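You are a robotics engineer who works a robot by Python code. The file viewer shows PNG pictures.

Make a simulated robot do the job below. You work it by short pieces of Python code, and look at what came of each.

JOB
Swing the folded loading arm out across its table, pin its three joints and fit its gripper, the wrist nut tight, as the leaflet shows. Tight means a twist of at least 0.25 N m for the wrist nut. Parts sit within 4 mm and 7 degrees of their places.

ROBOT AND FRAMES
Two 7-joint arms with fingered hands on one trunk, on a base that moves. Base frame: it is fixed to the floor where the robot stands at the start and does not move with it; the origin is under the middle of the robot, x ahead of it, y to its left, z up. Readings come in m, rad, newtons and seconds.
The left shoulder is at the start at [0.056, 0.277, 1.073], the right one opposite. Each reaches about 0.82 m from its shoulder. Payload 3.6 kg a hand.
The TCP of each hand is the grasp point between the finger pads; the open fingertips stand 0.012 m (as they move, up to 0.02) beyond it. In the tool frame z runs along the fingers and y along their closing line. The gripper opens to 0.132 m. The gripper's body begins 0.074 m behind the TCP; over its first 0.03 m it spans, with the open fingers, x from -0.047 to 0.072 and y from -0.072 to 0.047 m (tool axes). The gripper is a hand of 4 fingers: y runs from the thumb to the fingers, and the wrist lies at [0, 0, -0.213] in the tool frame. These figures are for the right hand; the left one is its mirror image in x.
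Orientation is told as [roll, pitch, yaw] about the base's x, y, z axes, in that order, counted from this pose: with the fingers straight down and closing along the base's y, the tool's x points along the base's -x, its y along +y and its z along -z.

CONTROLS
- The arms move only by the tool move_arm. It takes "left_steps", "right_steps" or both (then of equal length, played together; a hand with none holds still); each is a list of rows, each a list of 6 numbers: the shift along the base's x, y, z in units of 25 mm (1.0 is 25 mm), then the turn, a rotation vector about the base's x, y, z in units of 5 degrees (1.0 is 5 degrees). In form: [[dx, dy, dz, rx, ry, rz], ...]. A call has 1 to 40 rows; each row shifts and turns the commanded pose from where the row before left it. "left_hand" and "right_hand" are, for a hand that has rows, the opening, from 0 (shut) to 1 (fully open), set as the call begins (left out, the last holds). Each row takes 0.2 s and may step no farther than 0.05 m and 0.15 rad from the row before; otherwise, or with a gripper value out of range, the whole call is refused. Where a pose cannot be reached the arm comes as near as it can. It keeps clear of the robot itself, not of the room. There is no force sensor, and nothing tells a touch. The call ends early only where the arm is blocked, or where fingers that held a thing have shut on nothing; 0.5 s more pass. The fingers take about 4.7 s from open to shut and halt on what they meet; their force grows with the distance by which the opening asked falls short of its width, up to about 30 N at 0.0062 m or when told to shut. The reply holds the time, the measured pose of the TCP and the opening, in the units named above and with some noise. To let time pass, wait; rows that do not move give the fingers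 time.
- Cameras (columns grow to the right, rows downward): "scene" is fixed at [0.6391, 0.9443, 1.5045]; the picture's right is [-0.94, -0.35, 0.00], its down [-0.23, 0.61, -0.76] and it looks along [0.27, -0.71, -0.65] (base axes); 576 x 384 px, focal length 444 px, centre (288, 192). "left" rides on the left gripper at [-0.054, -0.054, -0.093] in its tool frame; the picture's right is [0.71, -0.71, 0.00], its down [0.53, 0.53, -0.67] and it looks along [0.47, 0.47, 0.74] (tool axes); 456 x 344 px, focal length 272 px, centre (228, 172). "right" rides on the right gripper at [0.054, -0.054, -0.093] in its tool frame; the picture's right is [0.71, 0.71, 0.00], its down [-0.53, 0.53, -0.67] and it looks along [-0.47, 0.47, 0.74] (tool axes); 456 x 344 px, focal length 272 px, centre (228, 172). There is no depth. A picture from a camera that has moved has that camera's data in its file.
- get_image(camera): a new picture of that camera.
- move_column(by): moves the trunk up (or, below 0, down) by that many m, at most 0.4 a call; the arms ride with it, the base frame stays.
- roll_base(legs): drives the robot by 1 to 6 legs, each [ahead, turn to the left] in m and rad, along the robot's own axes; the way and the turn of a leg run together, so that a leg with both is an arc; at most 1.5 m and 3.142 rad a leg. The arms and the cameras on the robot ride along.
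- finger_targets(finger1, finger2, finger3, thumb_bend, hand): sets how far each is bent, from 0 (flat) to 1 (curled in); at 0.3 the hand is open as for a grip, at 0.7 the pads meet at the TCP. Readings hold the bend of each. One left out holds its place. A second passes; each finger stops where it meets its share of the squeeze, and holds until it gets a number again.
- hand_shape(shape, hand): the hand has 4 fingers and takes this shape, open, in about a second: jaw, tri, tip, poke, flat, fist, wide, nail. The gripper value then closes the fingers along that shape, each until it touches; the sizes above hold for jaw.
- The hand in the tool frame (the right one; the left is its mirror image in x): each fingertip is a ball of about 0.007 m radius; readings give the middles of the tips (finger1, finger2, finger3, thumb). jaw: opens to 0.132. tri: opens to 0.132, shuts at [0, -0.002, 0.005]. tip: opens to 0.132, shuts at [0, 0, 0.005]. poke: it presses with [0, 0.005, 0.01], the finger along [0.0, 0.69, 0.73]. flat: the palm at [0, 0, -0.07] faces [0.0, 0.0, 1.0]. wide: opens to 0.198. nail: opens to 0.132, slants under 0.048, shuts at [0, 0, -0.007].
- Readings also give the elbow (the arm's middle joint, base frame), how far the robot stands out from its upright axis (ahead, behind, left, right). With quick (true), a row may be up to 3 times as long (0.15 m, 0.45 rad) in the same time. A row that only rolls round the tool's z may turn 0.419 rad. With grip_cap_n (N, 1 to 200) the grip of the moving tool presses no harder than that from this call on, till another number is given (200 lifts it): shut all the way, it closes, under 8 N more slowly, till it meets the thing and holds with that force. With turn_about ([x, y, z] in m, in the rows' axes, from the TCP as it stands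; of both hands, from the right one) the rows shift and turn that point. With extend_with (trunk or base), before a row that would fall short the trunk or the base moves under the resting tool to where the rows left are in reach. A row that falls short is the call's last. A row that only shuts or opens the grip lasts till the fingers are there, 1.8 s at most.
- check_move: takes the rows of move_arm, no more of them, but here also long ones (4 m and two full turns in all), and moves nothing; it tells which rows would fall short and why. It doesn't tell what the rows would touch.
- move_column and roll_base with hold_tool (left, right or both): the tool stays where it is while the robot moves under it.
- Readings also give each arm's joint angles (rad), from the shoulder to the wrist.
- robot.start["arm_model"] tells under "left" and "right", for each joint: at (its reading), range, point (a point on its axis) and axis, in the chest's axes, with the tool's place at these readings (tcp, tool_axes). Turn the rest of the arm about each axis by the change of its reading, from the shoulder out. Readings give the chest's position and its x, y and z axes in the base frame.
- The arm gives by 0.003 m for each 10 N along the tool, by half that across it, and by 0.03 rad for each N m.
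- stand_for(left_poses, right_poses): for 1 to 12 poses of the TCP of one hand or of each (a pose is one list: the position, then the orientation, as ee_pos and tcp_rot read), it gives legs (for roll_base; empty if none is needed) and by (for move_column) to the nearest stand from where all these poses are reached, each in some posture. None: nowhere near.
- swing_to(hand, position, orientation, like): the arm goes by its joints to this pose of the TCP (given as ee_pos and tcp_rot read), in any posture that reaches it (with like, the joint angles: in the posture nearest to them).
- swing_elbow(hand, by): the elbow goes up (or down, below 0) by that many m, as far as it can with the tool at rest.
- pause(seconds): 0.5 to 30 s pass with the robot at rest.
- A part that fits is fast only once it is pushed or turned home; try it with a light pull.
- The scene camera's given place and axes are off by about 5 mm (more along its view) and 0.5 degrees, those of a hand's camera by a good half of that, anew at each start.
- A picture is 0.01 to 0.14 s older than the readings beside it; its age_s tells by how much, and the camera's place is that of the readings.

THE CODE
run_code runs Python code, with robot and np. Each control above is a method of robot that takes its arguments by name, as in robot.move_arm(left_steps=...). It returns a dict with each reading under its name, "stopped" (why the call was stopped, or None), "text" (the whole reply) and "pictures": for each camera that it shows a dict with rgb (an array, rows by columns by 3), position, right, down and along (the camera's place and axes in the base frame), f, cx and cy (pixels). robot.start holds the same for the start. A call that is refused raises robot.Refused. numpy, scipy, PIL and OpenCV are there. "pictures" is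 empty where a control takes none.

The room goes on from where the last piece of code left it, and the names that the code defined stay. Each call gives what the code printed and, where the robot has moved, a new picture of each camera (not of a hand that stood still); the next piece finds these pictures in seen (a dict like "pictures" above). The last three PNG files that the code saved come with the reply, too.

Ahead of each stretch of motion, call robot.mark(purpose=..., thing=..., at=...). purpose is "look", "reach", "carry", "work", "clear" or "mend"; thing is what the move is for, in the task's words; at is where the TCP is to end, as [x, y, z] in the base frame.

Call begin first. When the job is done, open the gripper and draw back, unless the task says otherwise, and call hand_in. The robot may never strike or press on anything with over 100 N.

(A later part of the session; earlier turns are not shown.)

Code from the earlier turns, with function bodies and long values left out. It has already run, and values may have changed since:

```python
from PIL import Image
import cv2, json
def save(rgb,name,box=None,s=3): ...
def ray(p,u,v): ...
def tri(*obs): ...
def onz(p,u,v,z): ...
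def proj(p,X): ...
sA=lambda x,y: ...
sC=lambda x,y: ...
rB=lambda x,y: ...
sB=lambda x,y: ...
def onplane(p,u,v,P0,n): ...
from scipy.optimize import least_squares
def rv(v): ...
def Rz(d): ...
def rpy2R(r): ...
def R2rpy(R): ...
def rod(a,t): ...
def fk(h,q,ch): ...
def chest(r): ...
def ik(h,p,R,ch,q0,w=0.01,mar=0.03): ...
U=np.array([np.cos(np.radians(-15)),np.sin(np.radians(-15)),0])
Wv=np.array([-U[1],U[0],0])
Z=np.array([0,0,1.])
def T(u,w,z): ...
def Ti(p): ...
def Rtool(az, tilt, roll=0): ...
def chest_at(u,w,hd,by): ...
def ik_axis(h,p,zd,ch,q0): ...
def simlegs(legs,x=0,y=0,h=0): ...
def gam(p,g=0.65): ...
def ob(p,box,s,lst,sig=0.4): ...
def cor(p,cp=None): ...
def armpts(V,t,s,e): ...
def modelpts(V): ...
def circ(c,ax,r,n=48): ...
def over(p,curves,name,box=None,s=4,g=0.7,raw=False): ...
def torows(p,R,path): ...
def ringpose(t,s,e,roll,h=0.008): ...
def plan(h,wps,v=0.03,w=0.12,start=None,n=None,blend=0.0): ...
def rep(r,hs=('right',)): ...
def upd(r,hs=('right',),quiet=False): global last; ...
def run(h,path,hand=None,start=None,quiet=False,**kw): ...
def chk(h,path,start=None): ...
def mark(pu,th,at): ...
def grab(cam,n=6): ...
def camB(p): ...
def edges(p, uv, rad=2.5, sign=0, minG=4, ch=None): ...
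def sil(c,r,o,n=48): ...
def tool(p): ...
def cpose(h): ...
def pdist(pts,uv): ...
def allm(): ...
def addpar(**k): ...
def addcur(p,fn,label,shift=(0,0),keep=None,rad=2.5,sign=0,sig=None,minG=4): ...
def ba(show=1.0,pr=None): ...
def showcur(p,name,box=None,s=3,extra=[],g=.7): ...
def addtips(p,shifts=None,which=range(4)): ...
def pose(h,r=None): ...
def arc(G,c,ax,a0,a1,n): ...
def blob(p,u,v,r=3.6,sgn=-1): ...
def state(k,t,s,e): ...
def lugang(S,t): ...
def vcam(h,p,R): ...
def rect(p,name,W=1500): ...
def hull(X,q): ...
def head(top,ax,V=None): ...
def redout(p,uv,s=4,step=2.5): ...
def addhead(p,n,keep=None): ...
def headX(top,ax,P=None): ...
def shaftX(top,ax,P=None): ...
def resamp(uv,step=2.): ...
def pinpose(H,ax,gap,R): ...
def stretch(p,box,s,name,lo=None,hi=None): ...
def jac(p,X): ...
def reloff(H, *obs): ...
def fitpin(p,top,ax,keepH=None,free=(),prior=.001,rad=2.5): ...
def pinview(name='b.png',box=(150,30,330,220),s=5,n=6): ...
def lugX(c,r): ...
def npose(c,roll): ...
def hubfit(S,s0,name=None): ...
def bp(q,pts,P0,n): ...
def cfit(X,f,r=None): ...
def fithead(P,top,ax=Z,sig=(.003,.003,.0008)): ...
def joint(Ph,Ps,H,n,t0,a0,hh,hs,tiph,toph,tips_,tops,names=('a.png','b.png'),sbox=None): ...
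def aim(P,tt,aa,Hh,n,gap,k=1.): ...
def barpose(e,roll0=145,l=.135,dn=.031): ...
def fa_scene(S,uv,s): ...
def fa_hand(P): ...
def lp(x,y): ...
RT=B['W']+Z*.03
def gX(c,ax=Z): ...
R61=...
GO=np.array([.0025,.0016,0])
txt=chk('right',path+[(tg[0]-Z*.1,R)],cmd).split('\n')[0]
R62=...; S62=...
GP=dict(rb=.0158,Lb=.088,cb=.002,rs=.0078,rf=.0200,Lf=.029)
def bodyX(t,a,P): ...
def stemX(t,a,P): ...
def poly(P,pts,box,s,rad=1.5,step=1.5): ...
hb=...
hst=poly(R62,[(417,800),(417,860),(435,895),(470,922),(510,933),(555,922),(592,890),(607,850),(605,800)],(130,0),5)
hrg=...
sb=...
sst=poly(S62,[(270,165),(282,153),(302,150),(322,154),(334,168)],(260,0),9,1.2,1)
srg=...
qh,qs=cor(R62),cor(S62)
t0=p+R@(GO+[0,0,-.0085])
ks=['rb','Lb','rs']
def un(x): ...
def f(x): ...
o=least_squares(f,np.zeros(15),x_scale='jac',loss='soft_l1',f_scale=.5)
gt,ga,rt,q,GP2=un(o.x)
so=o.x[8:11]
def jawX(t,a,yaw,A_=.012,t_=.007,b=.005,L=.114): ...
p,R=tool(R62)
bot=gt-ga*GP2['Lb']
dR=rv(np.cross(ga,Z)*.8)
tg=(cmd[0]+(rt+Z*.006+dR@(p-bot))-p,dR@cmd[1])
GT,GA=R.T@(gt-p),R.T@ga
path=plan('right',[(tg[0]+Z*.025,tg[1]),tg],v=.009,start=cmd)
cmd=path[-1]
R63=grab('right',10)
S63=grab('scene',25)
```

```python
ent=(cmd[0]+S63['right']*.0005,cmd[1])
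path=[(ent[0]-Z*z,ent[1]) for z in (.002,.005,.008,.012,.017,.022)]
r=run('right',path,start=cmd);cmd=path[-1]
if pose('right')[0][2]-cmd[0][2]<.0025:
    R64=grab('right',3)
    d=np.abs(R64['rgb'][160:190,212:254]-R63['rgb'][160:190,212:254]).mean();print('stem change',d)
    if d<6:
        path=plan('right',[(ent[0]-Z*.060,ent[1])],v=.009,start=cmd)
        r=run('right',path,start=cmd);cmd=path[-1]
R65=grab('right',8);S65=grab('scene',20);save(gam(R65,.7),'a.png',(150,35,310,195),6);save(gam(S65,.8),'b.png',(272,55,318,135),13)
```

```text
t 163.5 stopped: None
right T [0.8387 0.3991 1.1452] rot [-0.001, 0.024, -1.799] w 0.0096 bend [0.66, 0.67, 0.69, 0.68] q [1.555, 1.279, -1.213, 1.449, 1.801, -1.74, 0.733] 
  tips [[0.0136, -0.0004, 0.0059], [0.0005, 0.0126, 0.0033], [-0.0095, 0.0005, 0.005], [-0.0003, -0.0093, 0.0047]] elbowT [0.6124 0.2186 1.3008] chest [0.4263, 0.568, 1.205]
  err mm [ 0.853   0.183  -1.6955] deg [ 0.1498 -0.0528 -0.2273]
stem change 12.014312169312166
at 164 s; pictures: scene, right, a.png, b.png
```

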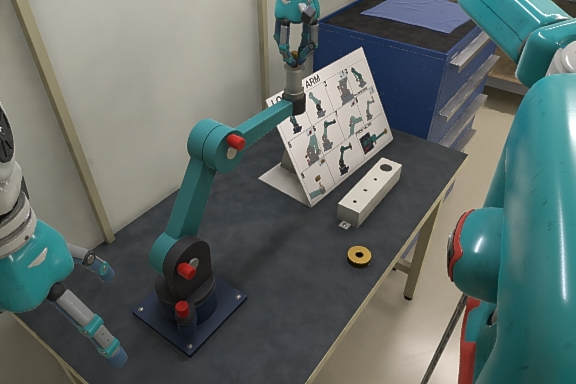

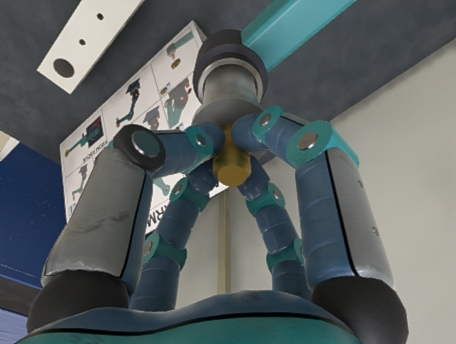

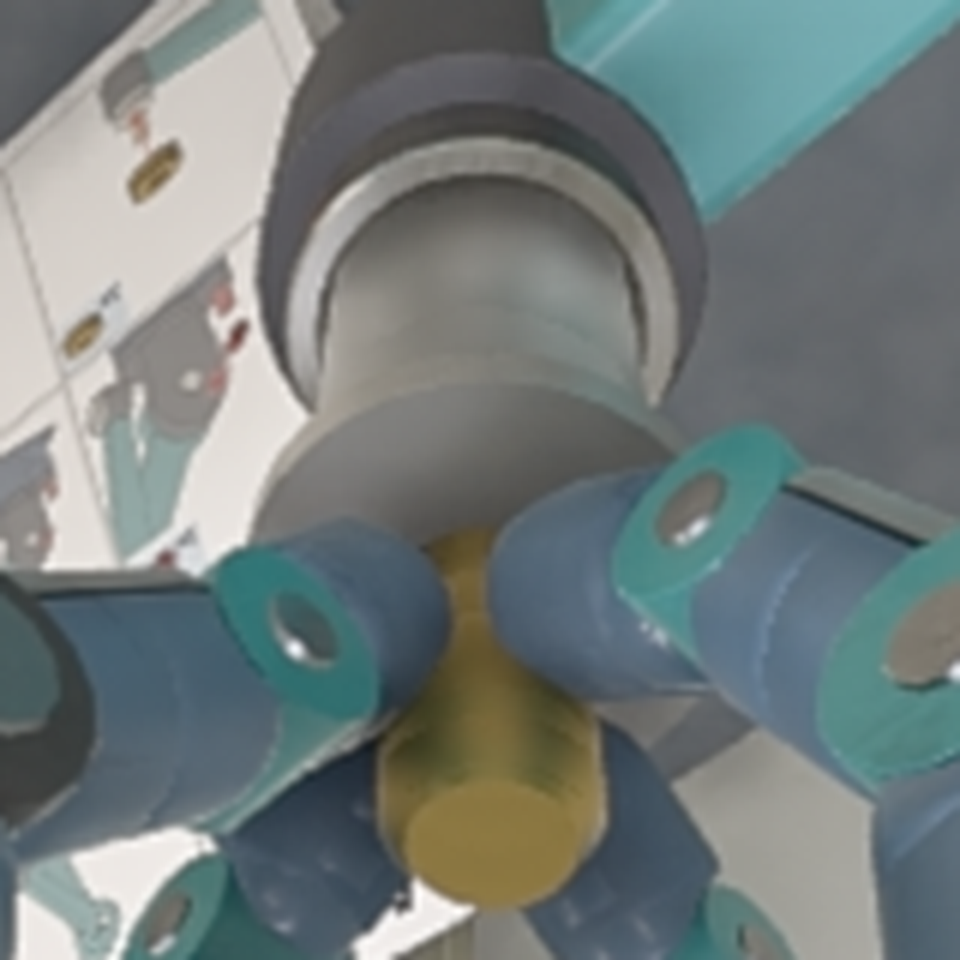

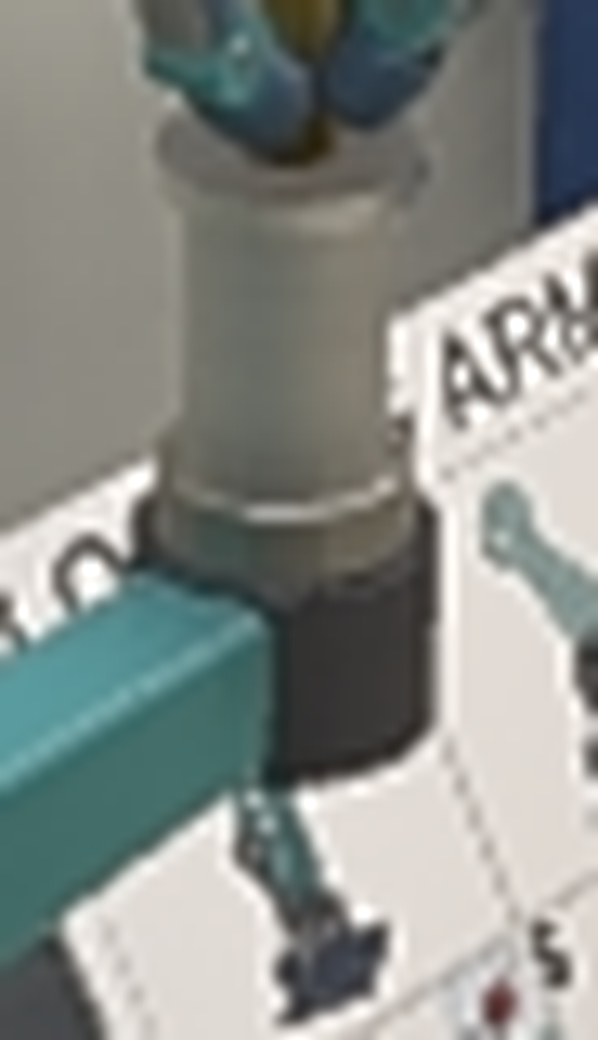

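```python
path=plan('right',[(cmd[0]-Z*.044,cmd[1])],v=.009,start=cmd)
r=run('right',path,start=cmd);cmd=path[-1]
R66=grab('right',8);S66=grab('scene',20);save(gam(R66,.7),'a.png',(150,35,310,195),6);save(gam(S66,.8),'b.png',(272,60,318,140),13)
```

```text
t 165.4 stopped: None
right T [0.8375 0.3985 1.1017] rot [0.001, 0.026, -1.799] w 0.0096 bend [0.66, 0.67, 0.69, 0.68] q [1.468, 1.288, -1.22, 1.51, 1.768, -1.649, 0.749] 
  tips [[0.0136, -0.0004, 0.0059], [0.0005, 0.0126, 0.0033], [-0.0095, 0.0005, 0.005], [-0.0003, -0.0093, 0.0047]] elbowT [0.6116 0.2108 1.2814] chest [0.4265, 0.5683, 1.205]
  err mm [ 1.3664 -0.8597 -0.394 ] deg [ 0.3173 -0.1011 -0.0646]
at 165 s; pictures: scene, right, a.png, b.png
```

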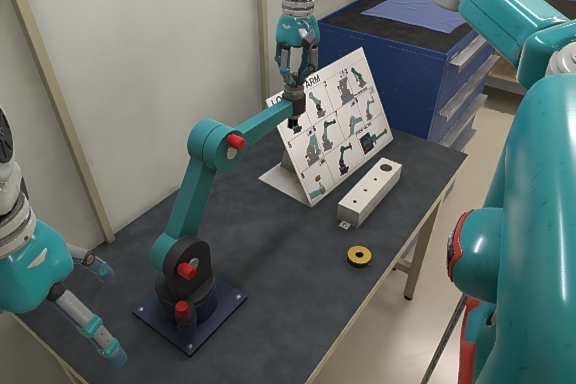

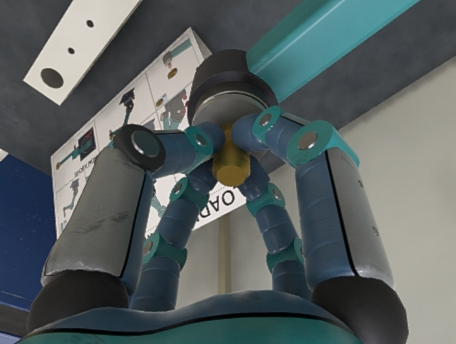

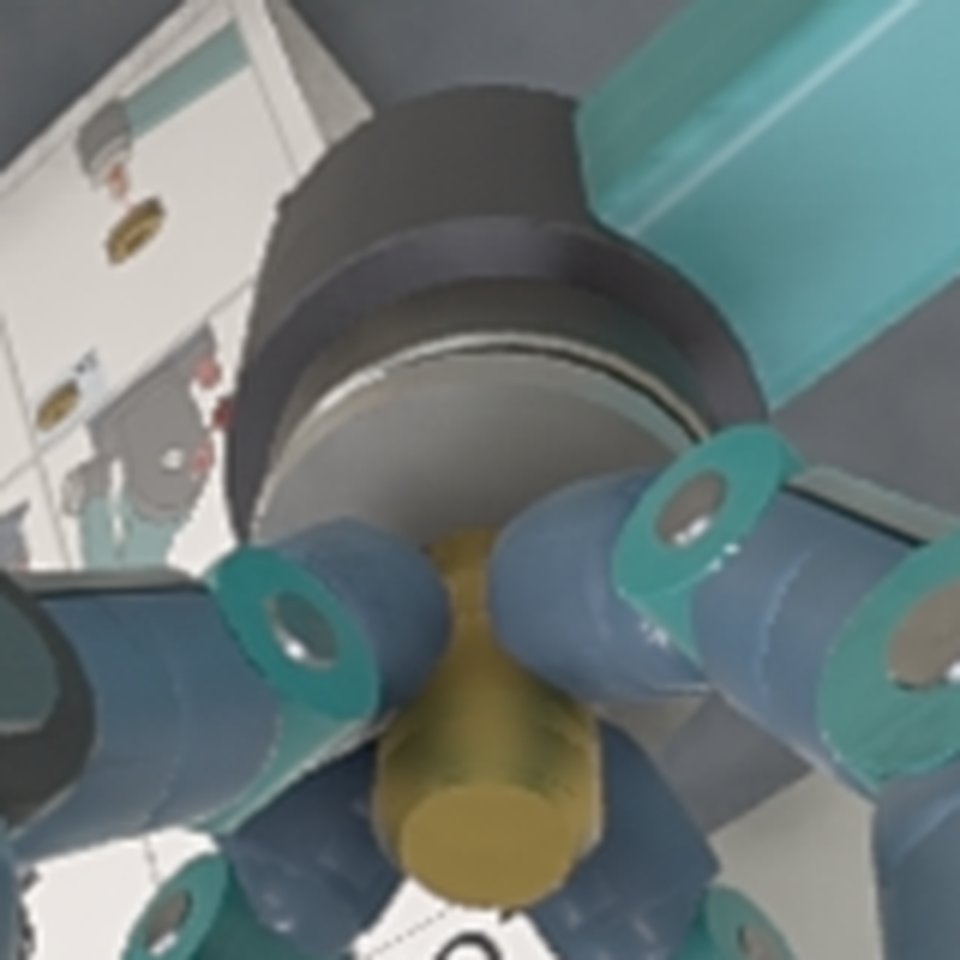

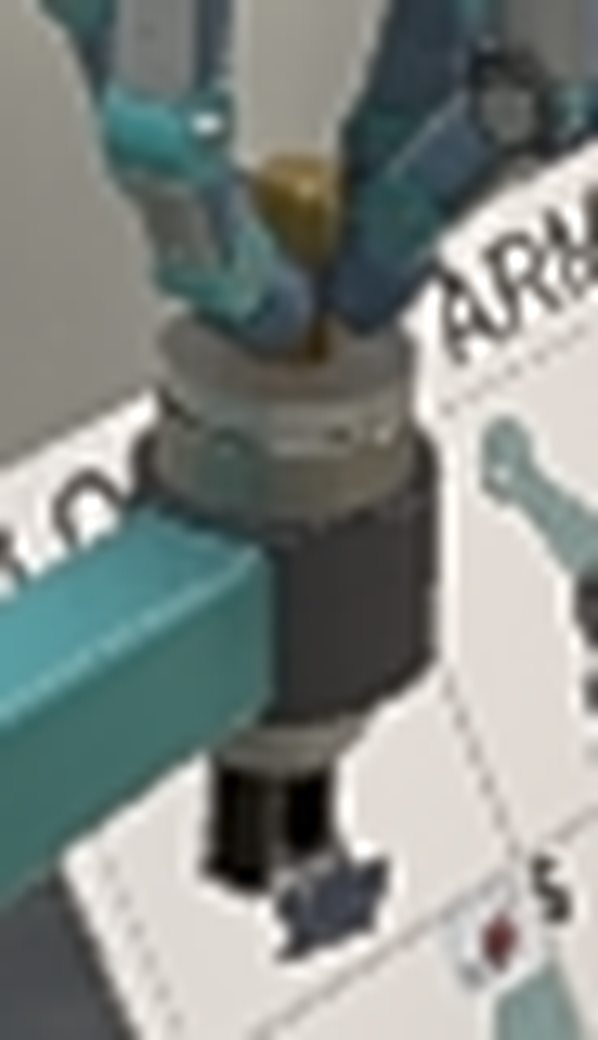

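```python
path=[(cmd[0]-Z*z,cmd[1]) for z in (.001,.002)]
r=run('right',path,start=cmd,quiet=True);cmd=path[-1];Gcmd=cmd
S67=grab('scene',15);R67=grab('right',5)
path=[cmd]*4+plan('right',[(cmd[0]+Z*.04,cmd[1])],v=.016,start=cmd)
NUT=T(.6425,.4180,.728);Rn=Rtool(0,0,-15)
p2=plan('right',[(T(.76,.405,1.135),Rtool(0,0,68)),(T(.68,.415,1.0),Rtool(0,0,35)),(NUT+Z*.045,Rn)],v=.035,w=.135,start=path[-1],blend=1.3)
txt=chk('right',path+p2+[(NUT,Rn),(T(.68,.415,1.0),Rtool(0,0,-70)),(T(.76,.405,1.135),Rtool(0,0,-100)),(RT+Z*.06,Rtool(0,0,-118)),(RT+Z*.02,Rtool(0,0,-118))],cmd).split('\n')[0];print(txt)
mark('clear','gripper',path[-1][0])
r=run('right',path,hand=.58,start=cmd,quiet=True);cmd=path[-1]
R68=grab('right',10);S68=grab('scene',20)
Image.fromarray(np.hstack([over(s_,[],None,(272,60,318,140),10,.8) for s_ in (S66,S67,S68)])).save('b.png');save(gam(R68,.7),'c.png',(150,15,310,175),5)
if txt.startswith('every'):
    mark('reach','wrist nut',NUT)
    r=run('right',p2,start=cmd);cmd=p2[-1]
    R69=grab('right',10);S69=grab('scene',20);over(R69,[circ(NUT,Z,.0265),circ(NUT-Z*.016,Z,.0265),circ(NUT,Z,.009)],'a.png',(130,10,330,190),5)
```

```text
every row is in reach
t 173.9 stopped: None
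right T [0.6418 0.4168 0.7739] rot [-0.002, 0.005, -0.005] w 0.0764 bend [0.47, 0.47, 0.47, 0.47] q [0.887, 1.199, -1.56, 2.061, 1.035, -1.042, -0.393] 
  tips [[0.0453, 0.0003, 0.0055], [-0.0003, 0.0449, 0.0051], [-0.0447, 0.0005, 0.0046], [0.0002, -0.0456, 0.005]] elbowT [0.5869 0.1835 1.1462] chest [0.4263, 0.5679, 1.206]
  err mm [-0.6471 -2.7166 -1.1787] deg [-0.2203  0.3395 -0.2009]
at 174 s; pictures: scene, right, b.png, c.png, a.png
```

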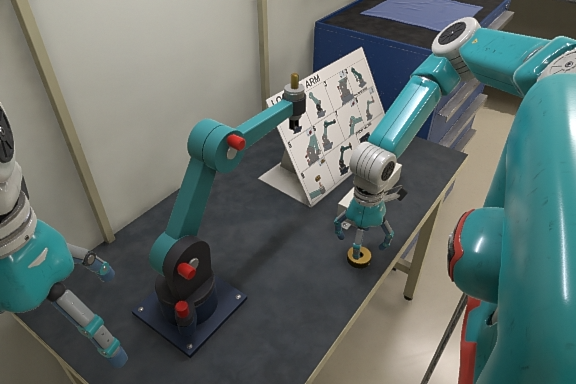

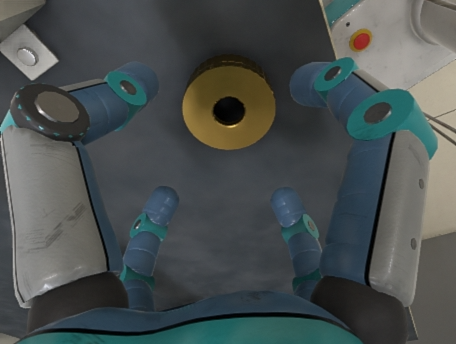

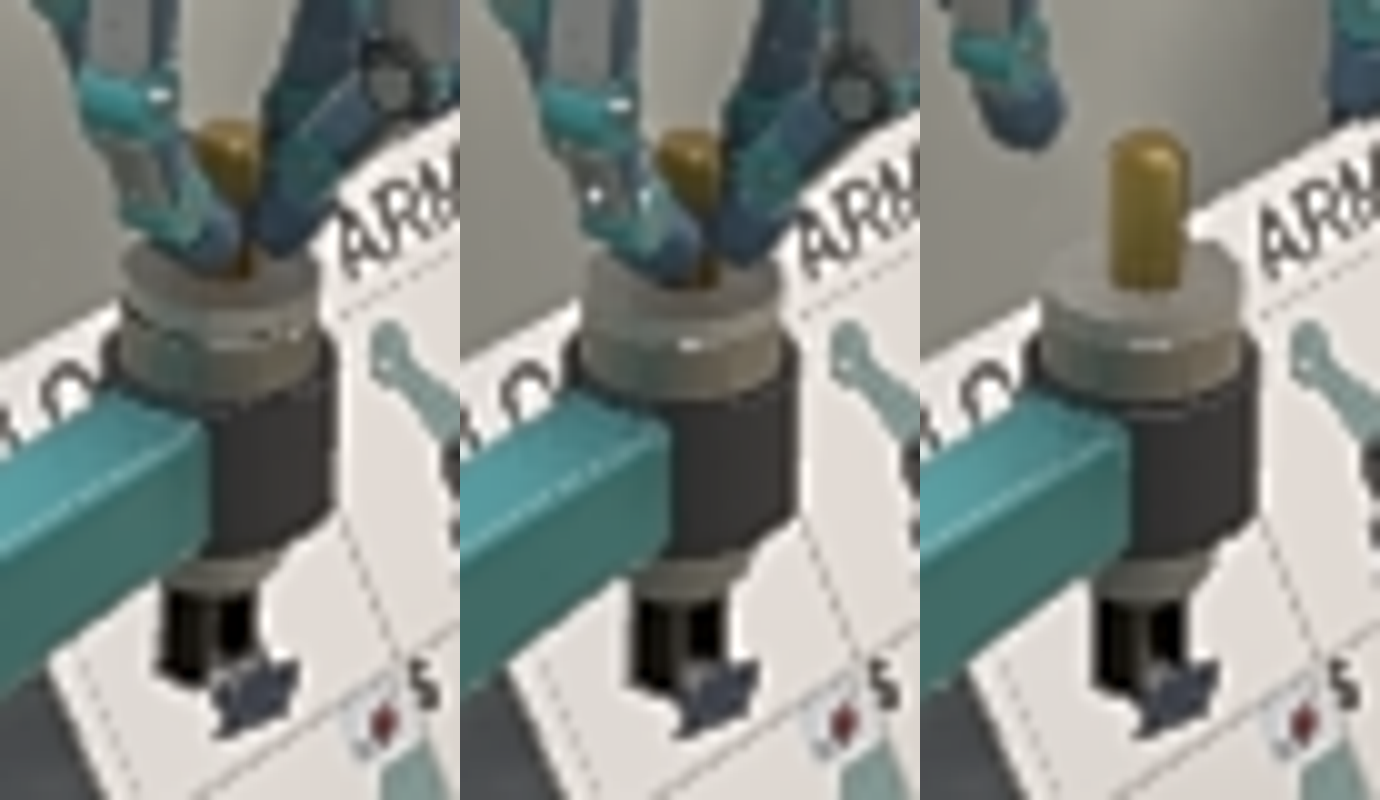

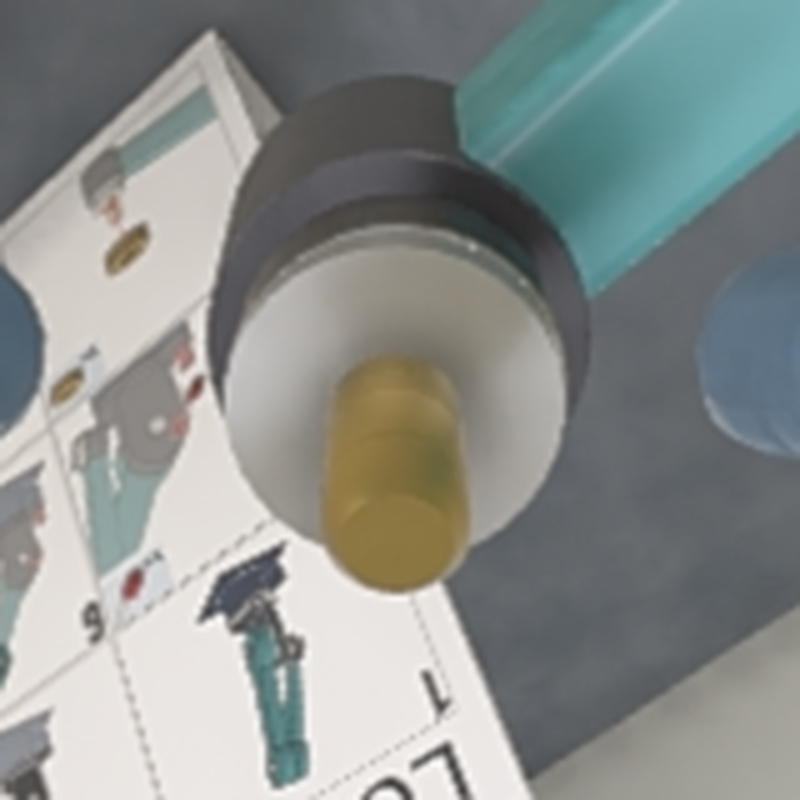

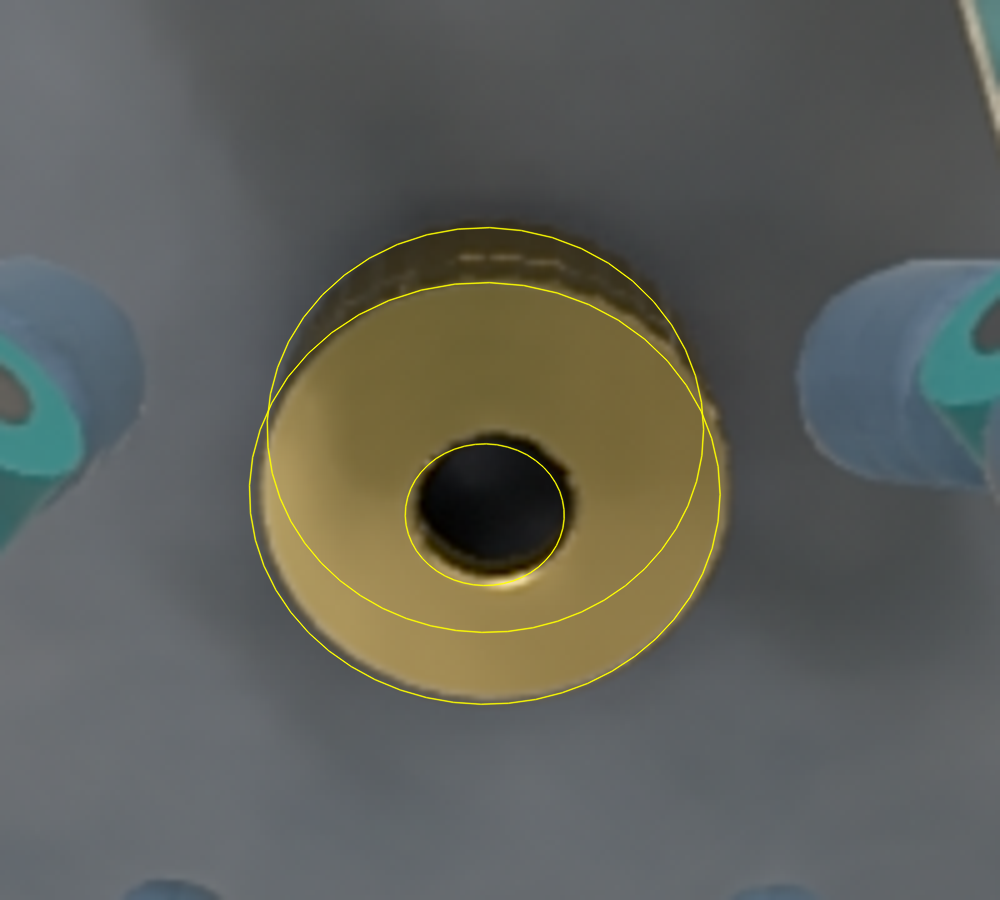

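```python
def circfit(P,c,r,ax=Z,sig=(.003,.003,.003),rad=3,keep=None,minG=8,r2=None):
    q=cor(P);x=np.zeros(3)
    for it in range(3):
        pts=edges(P,proj(q,circ(c+x,ax,r,90)),rad if it==0 else 1.5,minG=minG)
        if keep: pts=pts[keep(pts)]
        o=least_squares(lambda x:np.r_[pdist(pts,proj(q,circ(c+x,ax,r,90))),x/sig],x,loss='cauchy',f_scale=.6,x_scale=1e-3);x=o.x
    return c+x
c=circfit(R69,NUT,.0262,sig=(.003,.003,.0005));print(Ti(c),Ti(c-tool(R69)[0]))
d=(c-tool(R69)[0])*[1,1,0]
gn=(cmd[0]*[1,1,0]+d*.9+Z*.7278,Rn)
path=plan('right',[gn],v=.014,start=cmd)
r=run('right',path,start=cmd);cmd=path[-1]
R70=grab('right',8);p,R=tool(R70);c=circfit(R70,p+Z*.001,.0262,rad=6,sig=(.003,.003,.002));print(Ti(c-p))
over(R70,[circ(c,Z,.0262),circ(c-Z*.017,Z,.0262),circ(c,Z,.009)],'a.png',(110,40,350,240),4)
S70=grab('scene',10);save(gam(S70,.8),'b.png',(325,215,395,285),11)
```

```text
[0.6412 0.4181 0.728 ] [-0.0007  0.0028 -0.0438]
t 175.4 stopped: None
right T [0.642  0.4211 0.727 ] rot [-0.002, 0.005, -0.005] w 0.0764 bend [0.47, 0.47, 0.47, 0.47] q [0.82, 1.101, -1.58, 1.93, 0.97, -0.986, -0.398] 
  tips [[0.0453, 0.0003, 0.0055], [-0.0003, 0.0449, 0.0051], [-0.0447, 0.0005, 0.0046], [0.0002, -0.0456, 0.005]] elbowT [0.585  0.1951 1.1186] chest [0.4263, 0.5679, 1.206]
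  err mm [ 1.053  -0.4464 -1.25  ] deg [-0.1707  0.2308 -0.2146]
[-0.001  -0.0015  0.0017]
at 175 s; pictures: scene, right, a.png, b.png
```

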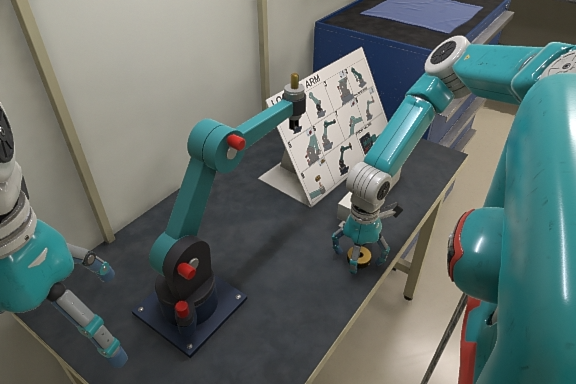

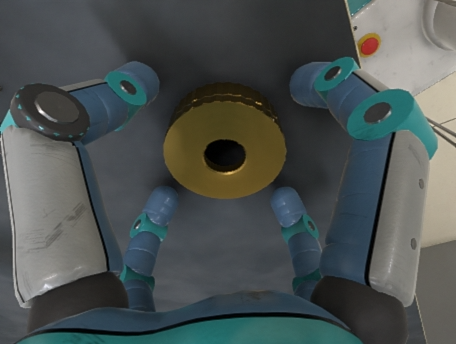

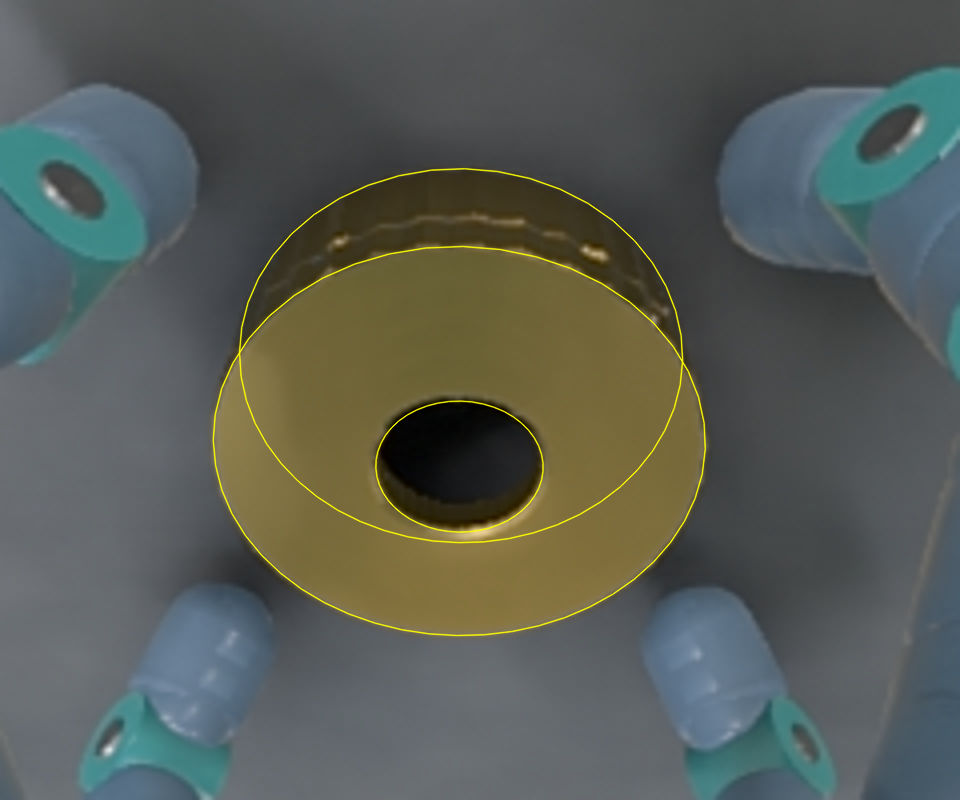

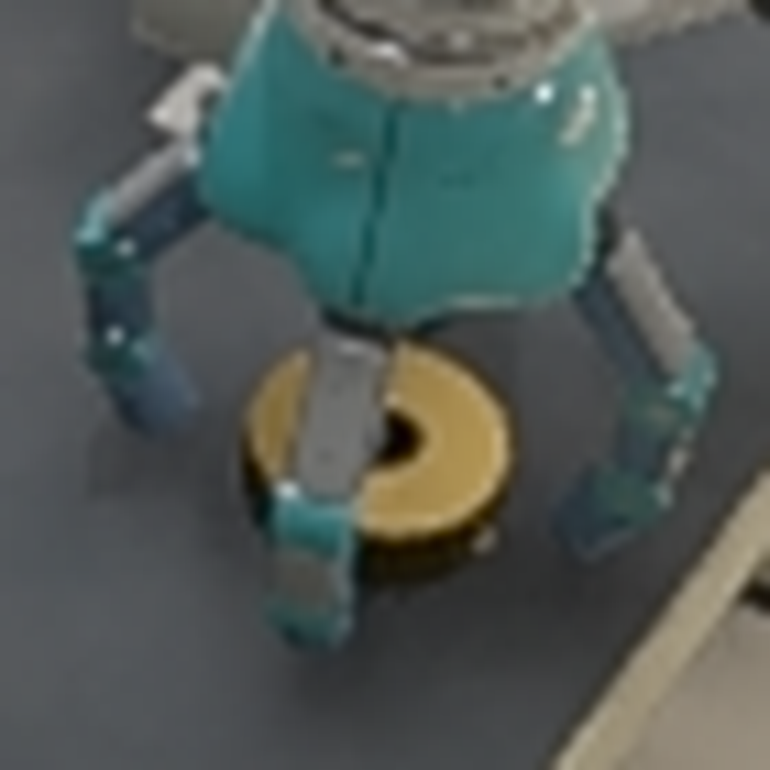

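```python
g=(cmd[0]+T(-.0006,-.001,0),cmd[1])
r=run('right',[g]*6,hand=0.0,start=cmd,grip_cap_n=12);cmd=g
if .04<r['right_gripper_width']<.058:
    AX=(Gcmd[0]+Gcmd[1]@GT)*[1,1,0];print(Ti(AX))
    R0_=Rtool(0,0,-118);tg=(AX+Z*1.141,R0_)
    path=plan('right',[(cmd[0]+Z*.05,cmd[1]),(T(.68,.415,1.0),Rtool(0,0,-70)),(T(.76,.405,1.15),Rtool(0,0,-102)),tg],v=.033,w=.135,start=cmd,blend=1.2)
    txt=chk('right',path,cmd).split('\n')[0];print(txt,len(path))
    mark('carry','wrist nut',AX+Z*1.09)
    r=run('right',path,start=cmd);cmd=path[-1]
    R71=grab('right',10);S71=grab('scene',25);p,R=tool(R71);c=circfit(R71,p+Z*.0015,.0262,rad=6,sig=(.003,.003,.002));print(R.T@(c-p))
    over(R71,[circ(c,Z,.0262),circ(c,Z,.009)],'a.png',(110,10,350,240),4);save(gam(S71,.8),'b.png',(262,30,328,125),11)
```

```text
t 177.1 stopped: None
right T [0.6409 0.42   0.7263] rot [-0.002, 0.005, -0.005] w 0.0488 bend [0.56, 0.56, 0.56, 0.55] q [0.819, 1.105, -1.58, 1.934, 0.967, -0.984, -0.396] 
  tips [[0.03, 0.0005, 0.0056], [0.0009, 0.0298, 0.0048], [-0.03, -0.0004, 0.0053], [-0.0004, -0.0304, 0.0047]] elbowT [0.5888 0.1931 1.1151] chest [0.4264, 0.5679, 1.206]
  err mm [ 0.4893 -0.3529 -1.8692] deg [-0.1937  0.22   -0.1443]
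[0.8391 0.4005 0.    ]
every row is in reach 19
t 181.4 stopped: None
right T [0.8418 0.4024 1.1425] rot [-0.002, 0.004, 1.794] w 0.0488 bend [0.56, 0.56, 0.56, 0.55] q [1.588, 1.264, -1.271, 1.442, 1.799, -1.723, -2.857] 
  tips [[0.03, 0.0005, 0.0056], [0.0009, 0.0298, 0.0048], [-0.03, -0.0004, 0.0053], [-0.0004, -0.0304, 0.0047]] elbowT [0.6154 0.2268 1.3071] chest [0.4263, 0.5678, 1.2064]
  err mm [2.8965 1.0376 0.3105] deg [ 0.0248 -0.1567 -0.19  ]
[-0.0004  0.0002 -0.0024]
at 181 s; pictures: scene, right, a.png, b.png
```

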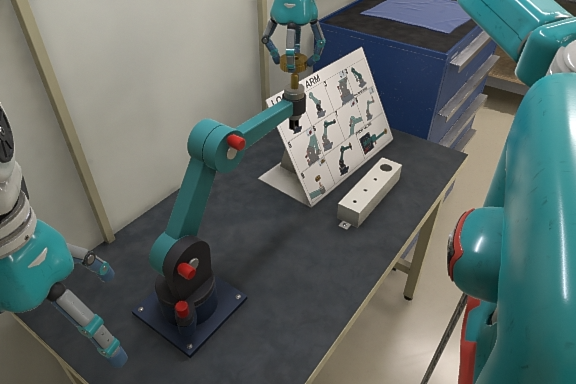

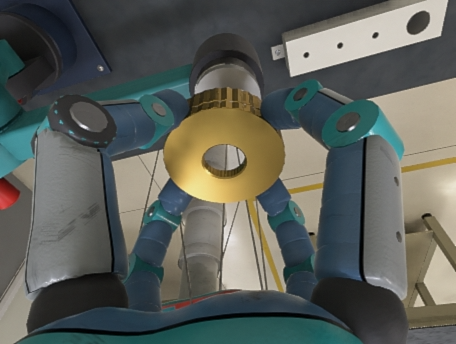

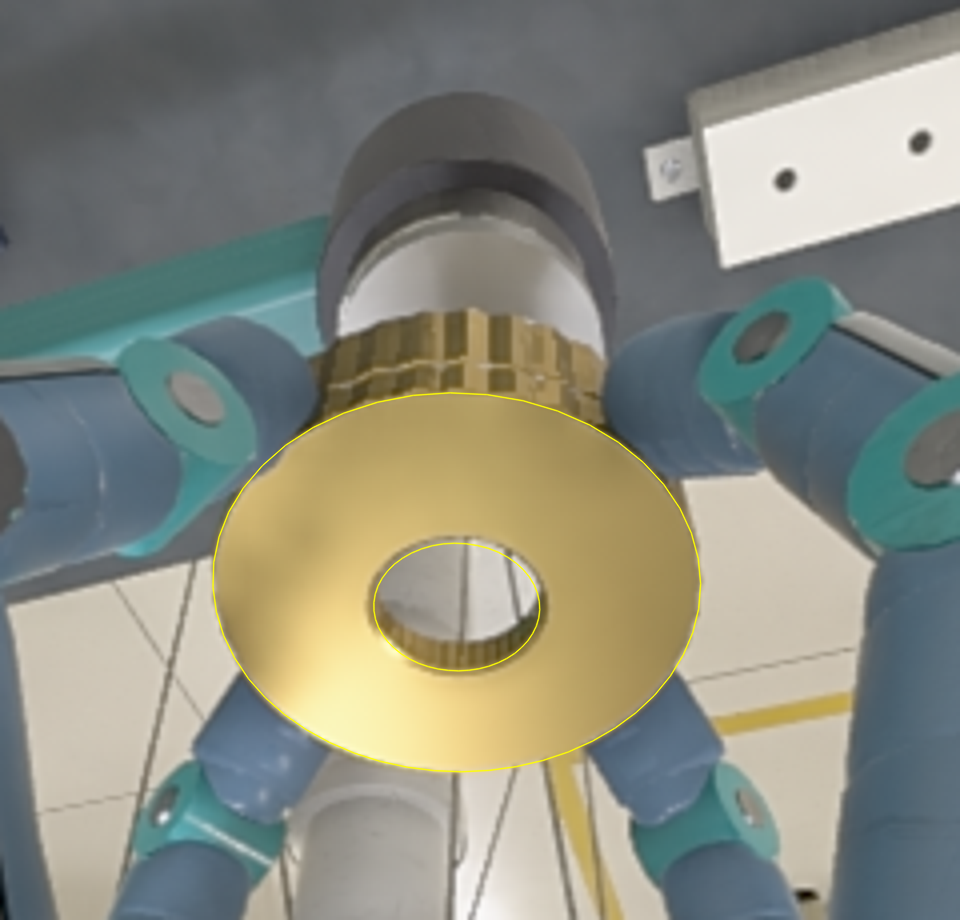

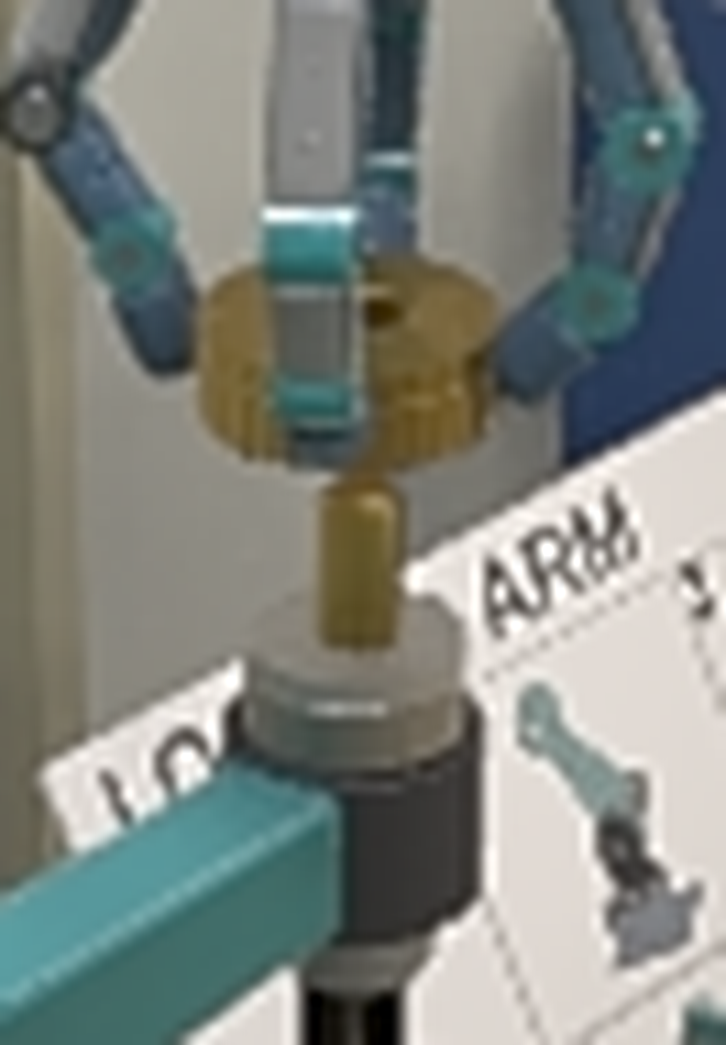

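```python
e68={'sh':poly(R68,[(212,330),(228,265),(270,205),(330,165),(390,151),(455,155)],(150,15),5,2),'sh2':poly(R68,[(589,310),(588,360),(578,405)],(150,15),5,2),'bot':poly(R68,[(250,180),(280,125),(330,88),(390,74),(445,82)],(150,15),5,2),
 'fl':np.vstack([poly(R68,[(232,360),(226,410),(243,475),(280,522),(320,545)],(150,15),5,2),poly(R68,[(472,545),(520,515),(556,460),(567,400),(560,355)],(150,15),5,2)]),
 'st':poly(R68,[(328,410),(323,520),(333,560),(360,585),(397,594),(435,585),(462,557),(470,520),(464,410)],(150,15),5,2)}
e71={'sh':poly(R71,[(318,330),(320,275),(345,218),(400,175),(465,159),(530,172),(585,215),(613,275),(615,330)],(110,10),4,2),'bot':poly(R71,[(338,190),(365,135),(415,101),(465,92),(520,102),(568,140),(595,190)],(110,10),4,2),
 'nut':edges(R71,proj(cor(R71),circ(c,Z,.0262,90)),2,minG=8)}
s71=np.vstack([poly(S71,[(199,300),(215,278),(255,262)],(262,30),11,1.2,1),poly(S71,[(420,262),(465,272),(496,298)],(262,30),11,1.2,1),poly(S71,[(199,385),(201,420),(225,450),(270,467)],(262,30),11,1.2,1),poly(S71,[(410,470),(460,455),(493,425)],(262,30),11,1.2,1)])
sr71=np.vstack([poly(S71,[(484,730),(482,890)],(262,30),11,1.2,1),poly(S71,[(470,915),(435,935),(360,945)],(262,30),11,1.2,1),poly(S71,[(224,715),(224,750)],(262,30),11,1.2,1)])
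ss71=poly(S71,[(320,590),(320,510),(335,484),(362,478),(390,485),(403,510),(401,560)],(262,30),11,1.2,1)
def cyl(c,a,r,h,q): return hull(np.vstack([circ(c,a,r,64),circ(c-a*h,a,r,64)]),q)
q68,q71,qs=cor(R68),cor(R71),cor(S71);SH=rt-Z*.0115
def sh_(q,d): q=dict(q);q['position']=q['position']+d;return q
def f(x):
    a,b,s=sh_(q68,x[0:3]),q71,sh_(qs,x[3:6]);C_=SH+x[6:9];r_,h_=.0245+x[9],.032+x[10]
    st=C_+Z*.047+x[11:14];fl=C_+Z*.0165+x[14:17];sa=(st-fl)/np.linalg.norm(st-fl);nc=c+x[17:20];na=Z+U*x[20]+Wv*x[21]
    return np.r_[pdist(np.vstack([e68['sh'],e68['sh2']]),proj(a,circ(C_,Z,r_,64))),pdist(e68['bot'],proj(a,circ(C_-Z*h_,Z,r_,64))),pdist(e68['fl'],proj(a,circ(fl,Z,.0202,64))),pdist(e68['st'],proj(a,hull(stemX(st,sa,GP2),a))),
      pdist(e71['sh'],proj(b,circ(C_,Z,r_,64))),pdist(e71['bot'],proj(b,circ(C_-Z*h_,Z,r_,64))),pdist(e71['nut'],proj(b,circ(nc,na,.0262,64))),pdist(s71,proj(s,cyl(nc,na,.0262,.017,s))),pdist(sr71,proj(s,cyl(C_,Z,r_,h_,s))),pdist(ss71,proj(s,hull(stemX(st,sa,GP2),s))),x[:6]/.004,x[20:22]/.03]
o=least_squares(f,np.zeros(22),x_scale='jac',loss='soft_l1',f_scale=.4);x=o.x
C_=SH+x[6:9];print('r,h',.0245+x[9],.032+x[10],'shoulder',Ti(C_),'stem top rel',Ti(Z*.047+x[11:14])*1000,'flange rel',Ti(Z*.0165+x[14:17])*1000,'nut rel',Ti(c+x[17:20]-C_)*1000,'tilt',np.degrees(x[20:22]),'res',np.abs(o.fun).mean(),'offs',Ti(x[:3])*1000,Ti(x[3:6])*1000)
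RS,HSH=.0245+x[9],.032+x[10];STR=Z*.047+x[11:14];NREL=c+x[17:20]-C_;SO=x[3:6];print(tool(R71)[1].T@(c+x[17:20]-tool(R71)[0]))
```

```text
r,h 0.02443602081127758 0.033903177149183235 shoulder [0.8396 0.4022 1.0665] stem top rel [ 1.1221 -2.5449 41.546 ] flange rel [-0.1847 -0.8615 16.5153] nut rel [ 2.008  -0.3868 77.2387] tilt [ 0.1611 -0.314 ] res 0.3064282255713855 offs [-0.675   1.3986  0.8094] [ 1.6086 -0.1156  0.2323]
[-0.0004  0.0002 -0.0024]
at 181 s; pictures: none, as the robot has not moved
```

```python
c0=cmd[0]+T(-.0021,-.0003,0)
path=plan('right',[(c0-Z*.012,cmd[1]),(c0-Z*.041,cmd[1])],v=.007,start=cmd)
r=run('right',path,start=cmd);cmd=path[-1]
NT=np.array([-.0004,.0002,-.0024]);SHW=C_.copy()
def nutfit(name='a.png',quiet=False):
    global NT,SHW
    P=grab('right',8);S=grab('scene',20);p,R=tool(P);q=cor(P);qs=sh_(cor(S),SO)
    nc=circfit(P,p+R@NT,.0262,rad=4,sig=(.003,.003,.002));NT=R.T@(nc-p)
    nh=proj(q,cyl(nc,Z,.0265,.018,q)).astype(np.float32);x=np.zeros(3)
    vis=lambda pts:pts[[cv2.pointPolygonTest(nh,tuple(map(float,s)),True)<-2.5 and s[1]<nh[:,1].min()+14 for s in pts]] if len(pts) else pts.reshape(-1,2)
    over(P,[circ(nc,Z,.0262),circ(SHW-Z*HSH,Z,RS),circ(SHW,Z,RS)],name,(110,10,350,240),4)
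    save(gam(S,.8),'b.png',(262,50,328,135),12)
    print('nut in tool',NT*1000,'nut top rel shoulder by readings',Ti(nc-SHW)*1000)
    return P,S,nc
R72,S72,nc=nutfit()
```

```text
t 183.4 stopped: None
right T [0.8379 0.4003 1.0997] rot [-0.004, 0.006, 1.792] w 0.0488 bend [0.56, 0.56, 0.56, 0.55] q [1.503, 1.283, -1.276, 1.515, 1.766, -1.635, -2.831] 
  tips [[0.03, 0.0005, 0.0056], [0.0009, 0.0298, 0.0048], [-0.03, -0.0004, 0.0053], [-0.0004, -0.0304, 0.0047]] elbowT [0.6115 0.216  1.2885] chest [0.4267, 0.568, 1.2064]
  err mm [ 0.6807 -0.7538 -1.8915] deg [ 0.0479 -0.3233 -0.2177]
nut in tool [-0.5983  0.1764 -2.2675] nut top rel shoulder by readings [-2.4024 -2.2894 33.9059]
at 183 s; pictures: scene, right, a.png, b.png
```

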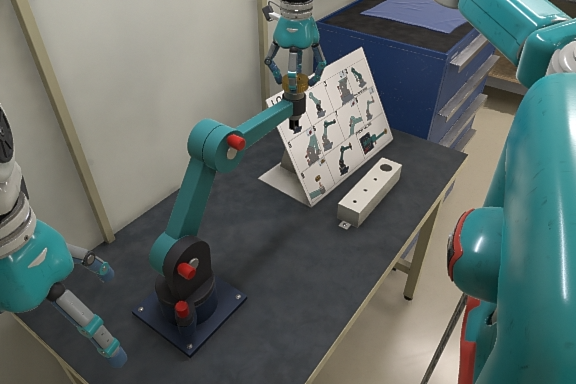

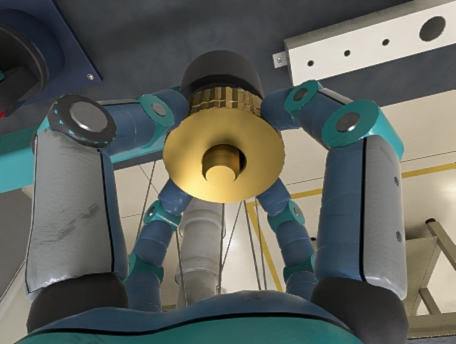

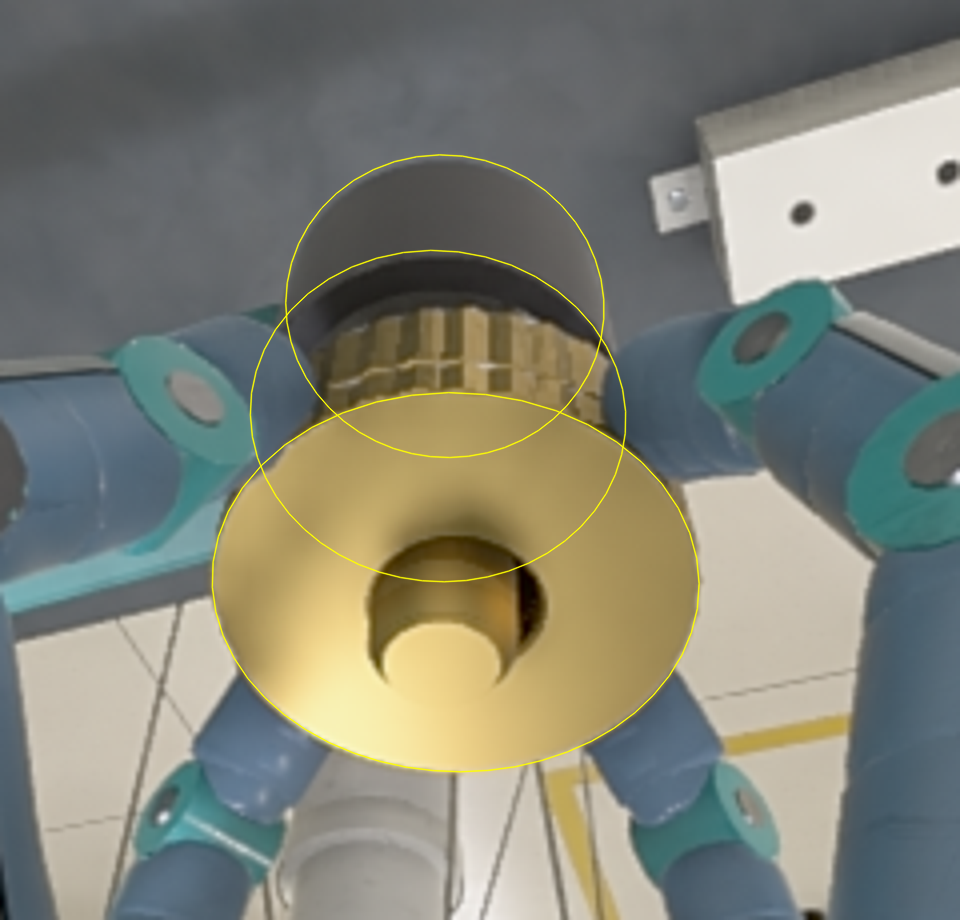

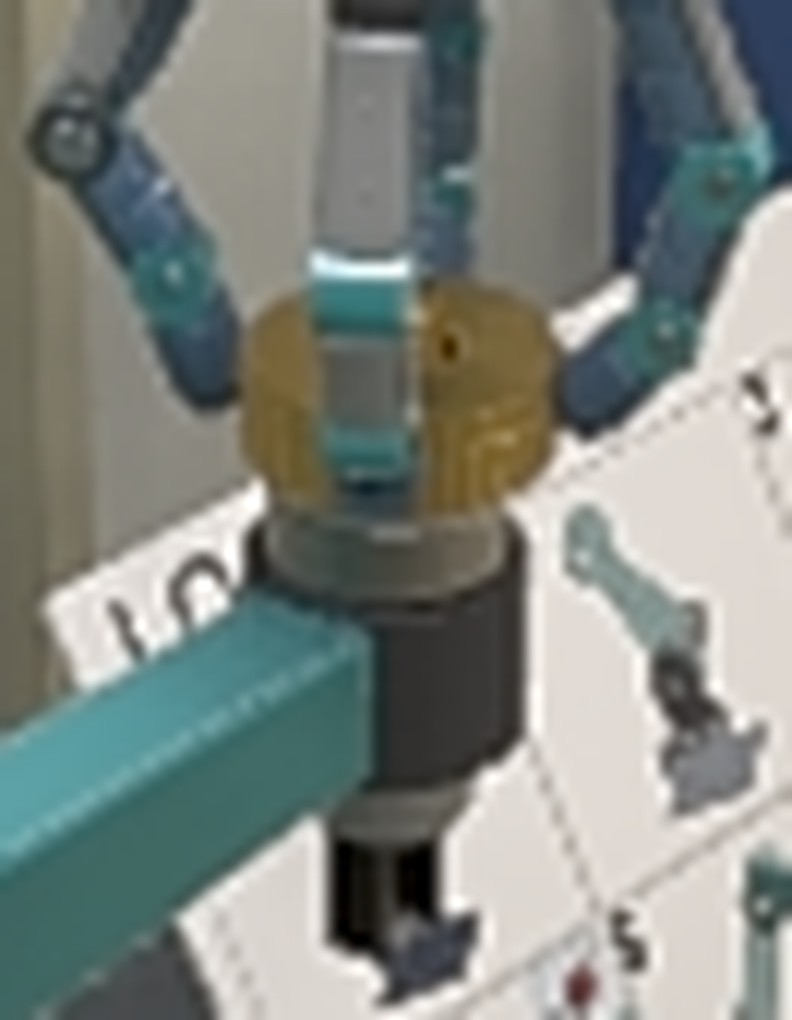

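```python
c0=cmd[0]+T(.0015,.0018,0)
path=[(cmd[0]*.4+c0*.6,cmd[1]),(c0-Z*.001,cmd[1]),(c0-Z*.003,cmd[1]),(c0-Z*.005,cmd[1])]
r=run('right',path,start=cmd);cmd=path[-1]
R73,S73,nc=nutfit()
```

```text
t 185.0 stopped: None
right T [0.838  0.4008 1.0947] rot [-0.004, 0.006, 1.792] w 0.0488 bend [0.56, 0.56, 0.56, 0.55] q [1.494, 1.276, -1.276, 1.513, 1.761, -1.628, -2.831] 
  tips [[0.03, 0.0005, 0.0056], [0.0009, 0.0298, 0.0048], [-0.03, -0.0004, 0.0053], [-0.0004, -0.0304, 0.0047]] elbowT [0.613  0.2163 1.2882] chest [0.4265, 0.5679, 1.2064]
  err mm [ 0.4476 -1.736  -0.8636] deg [-0.063  -0.2669 -0.3168]
nut in tool [-0.537   0.2889 -2.2294] nut top rel shoulder by readings [-1.2033 -1.573  29.8951]
at 185 s; pictures: scene, right, a.png, b.png
```

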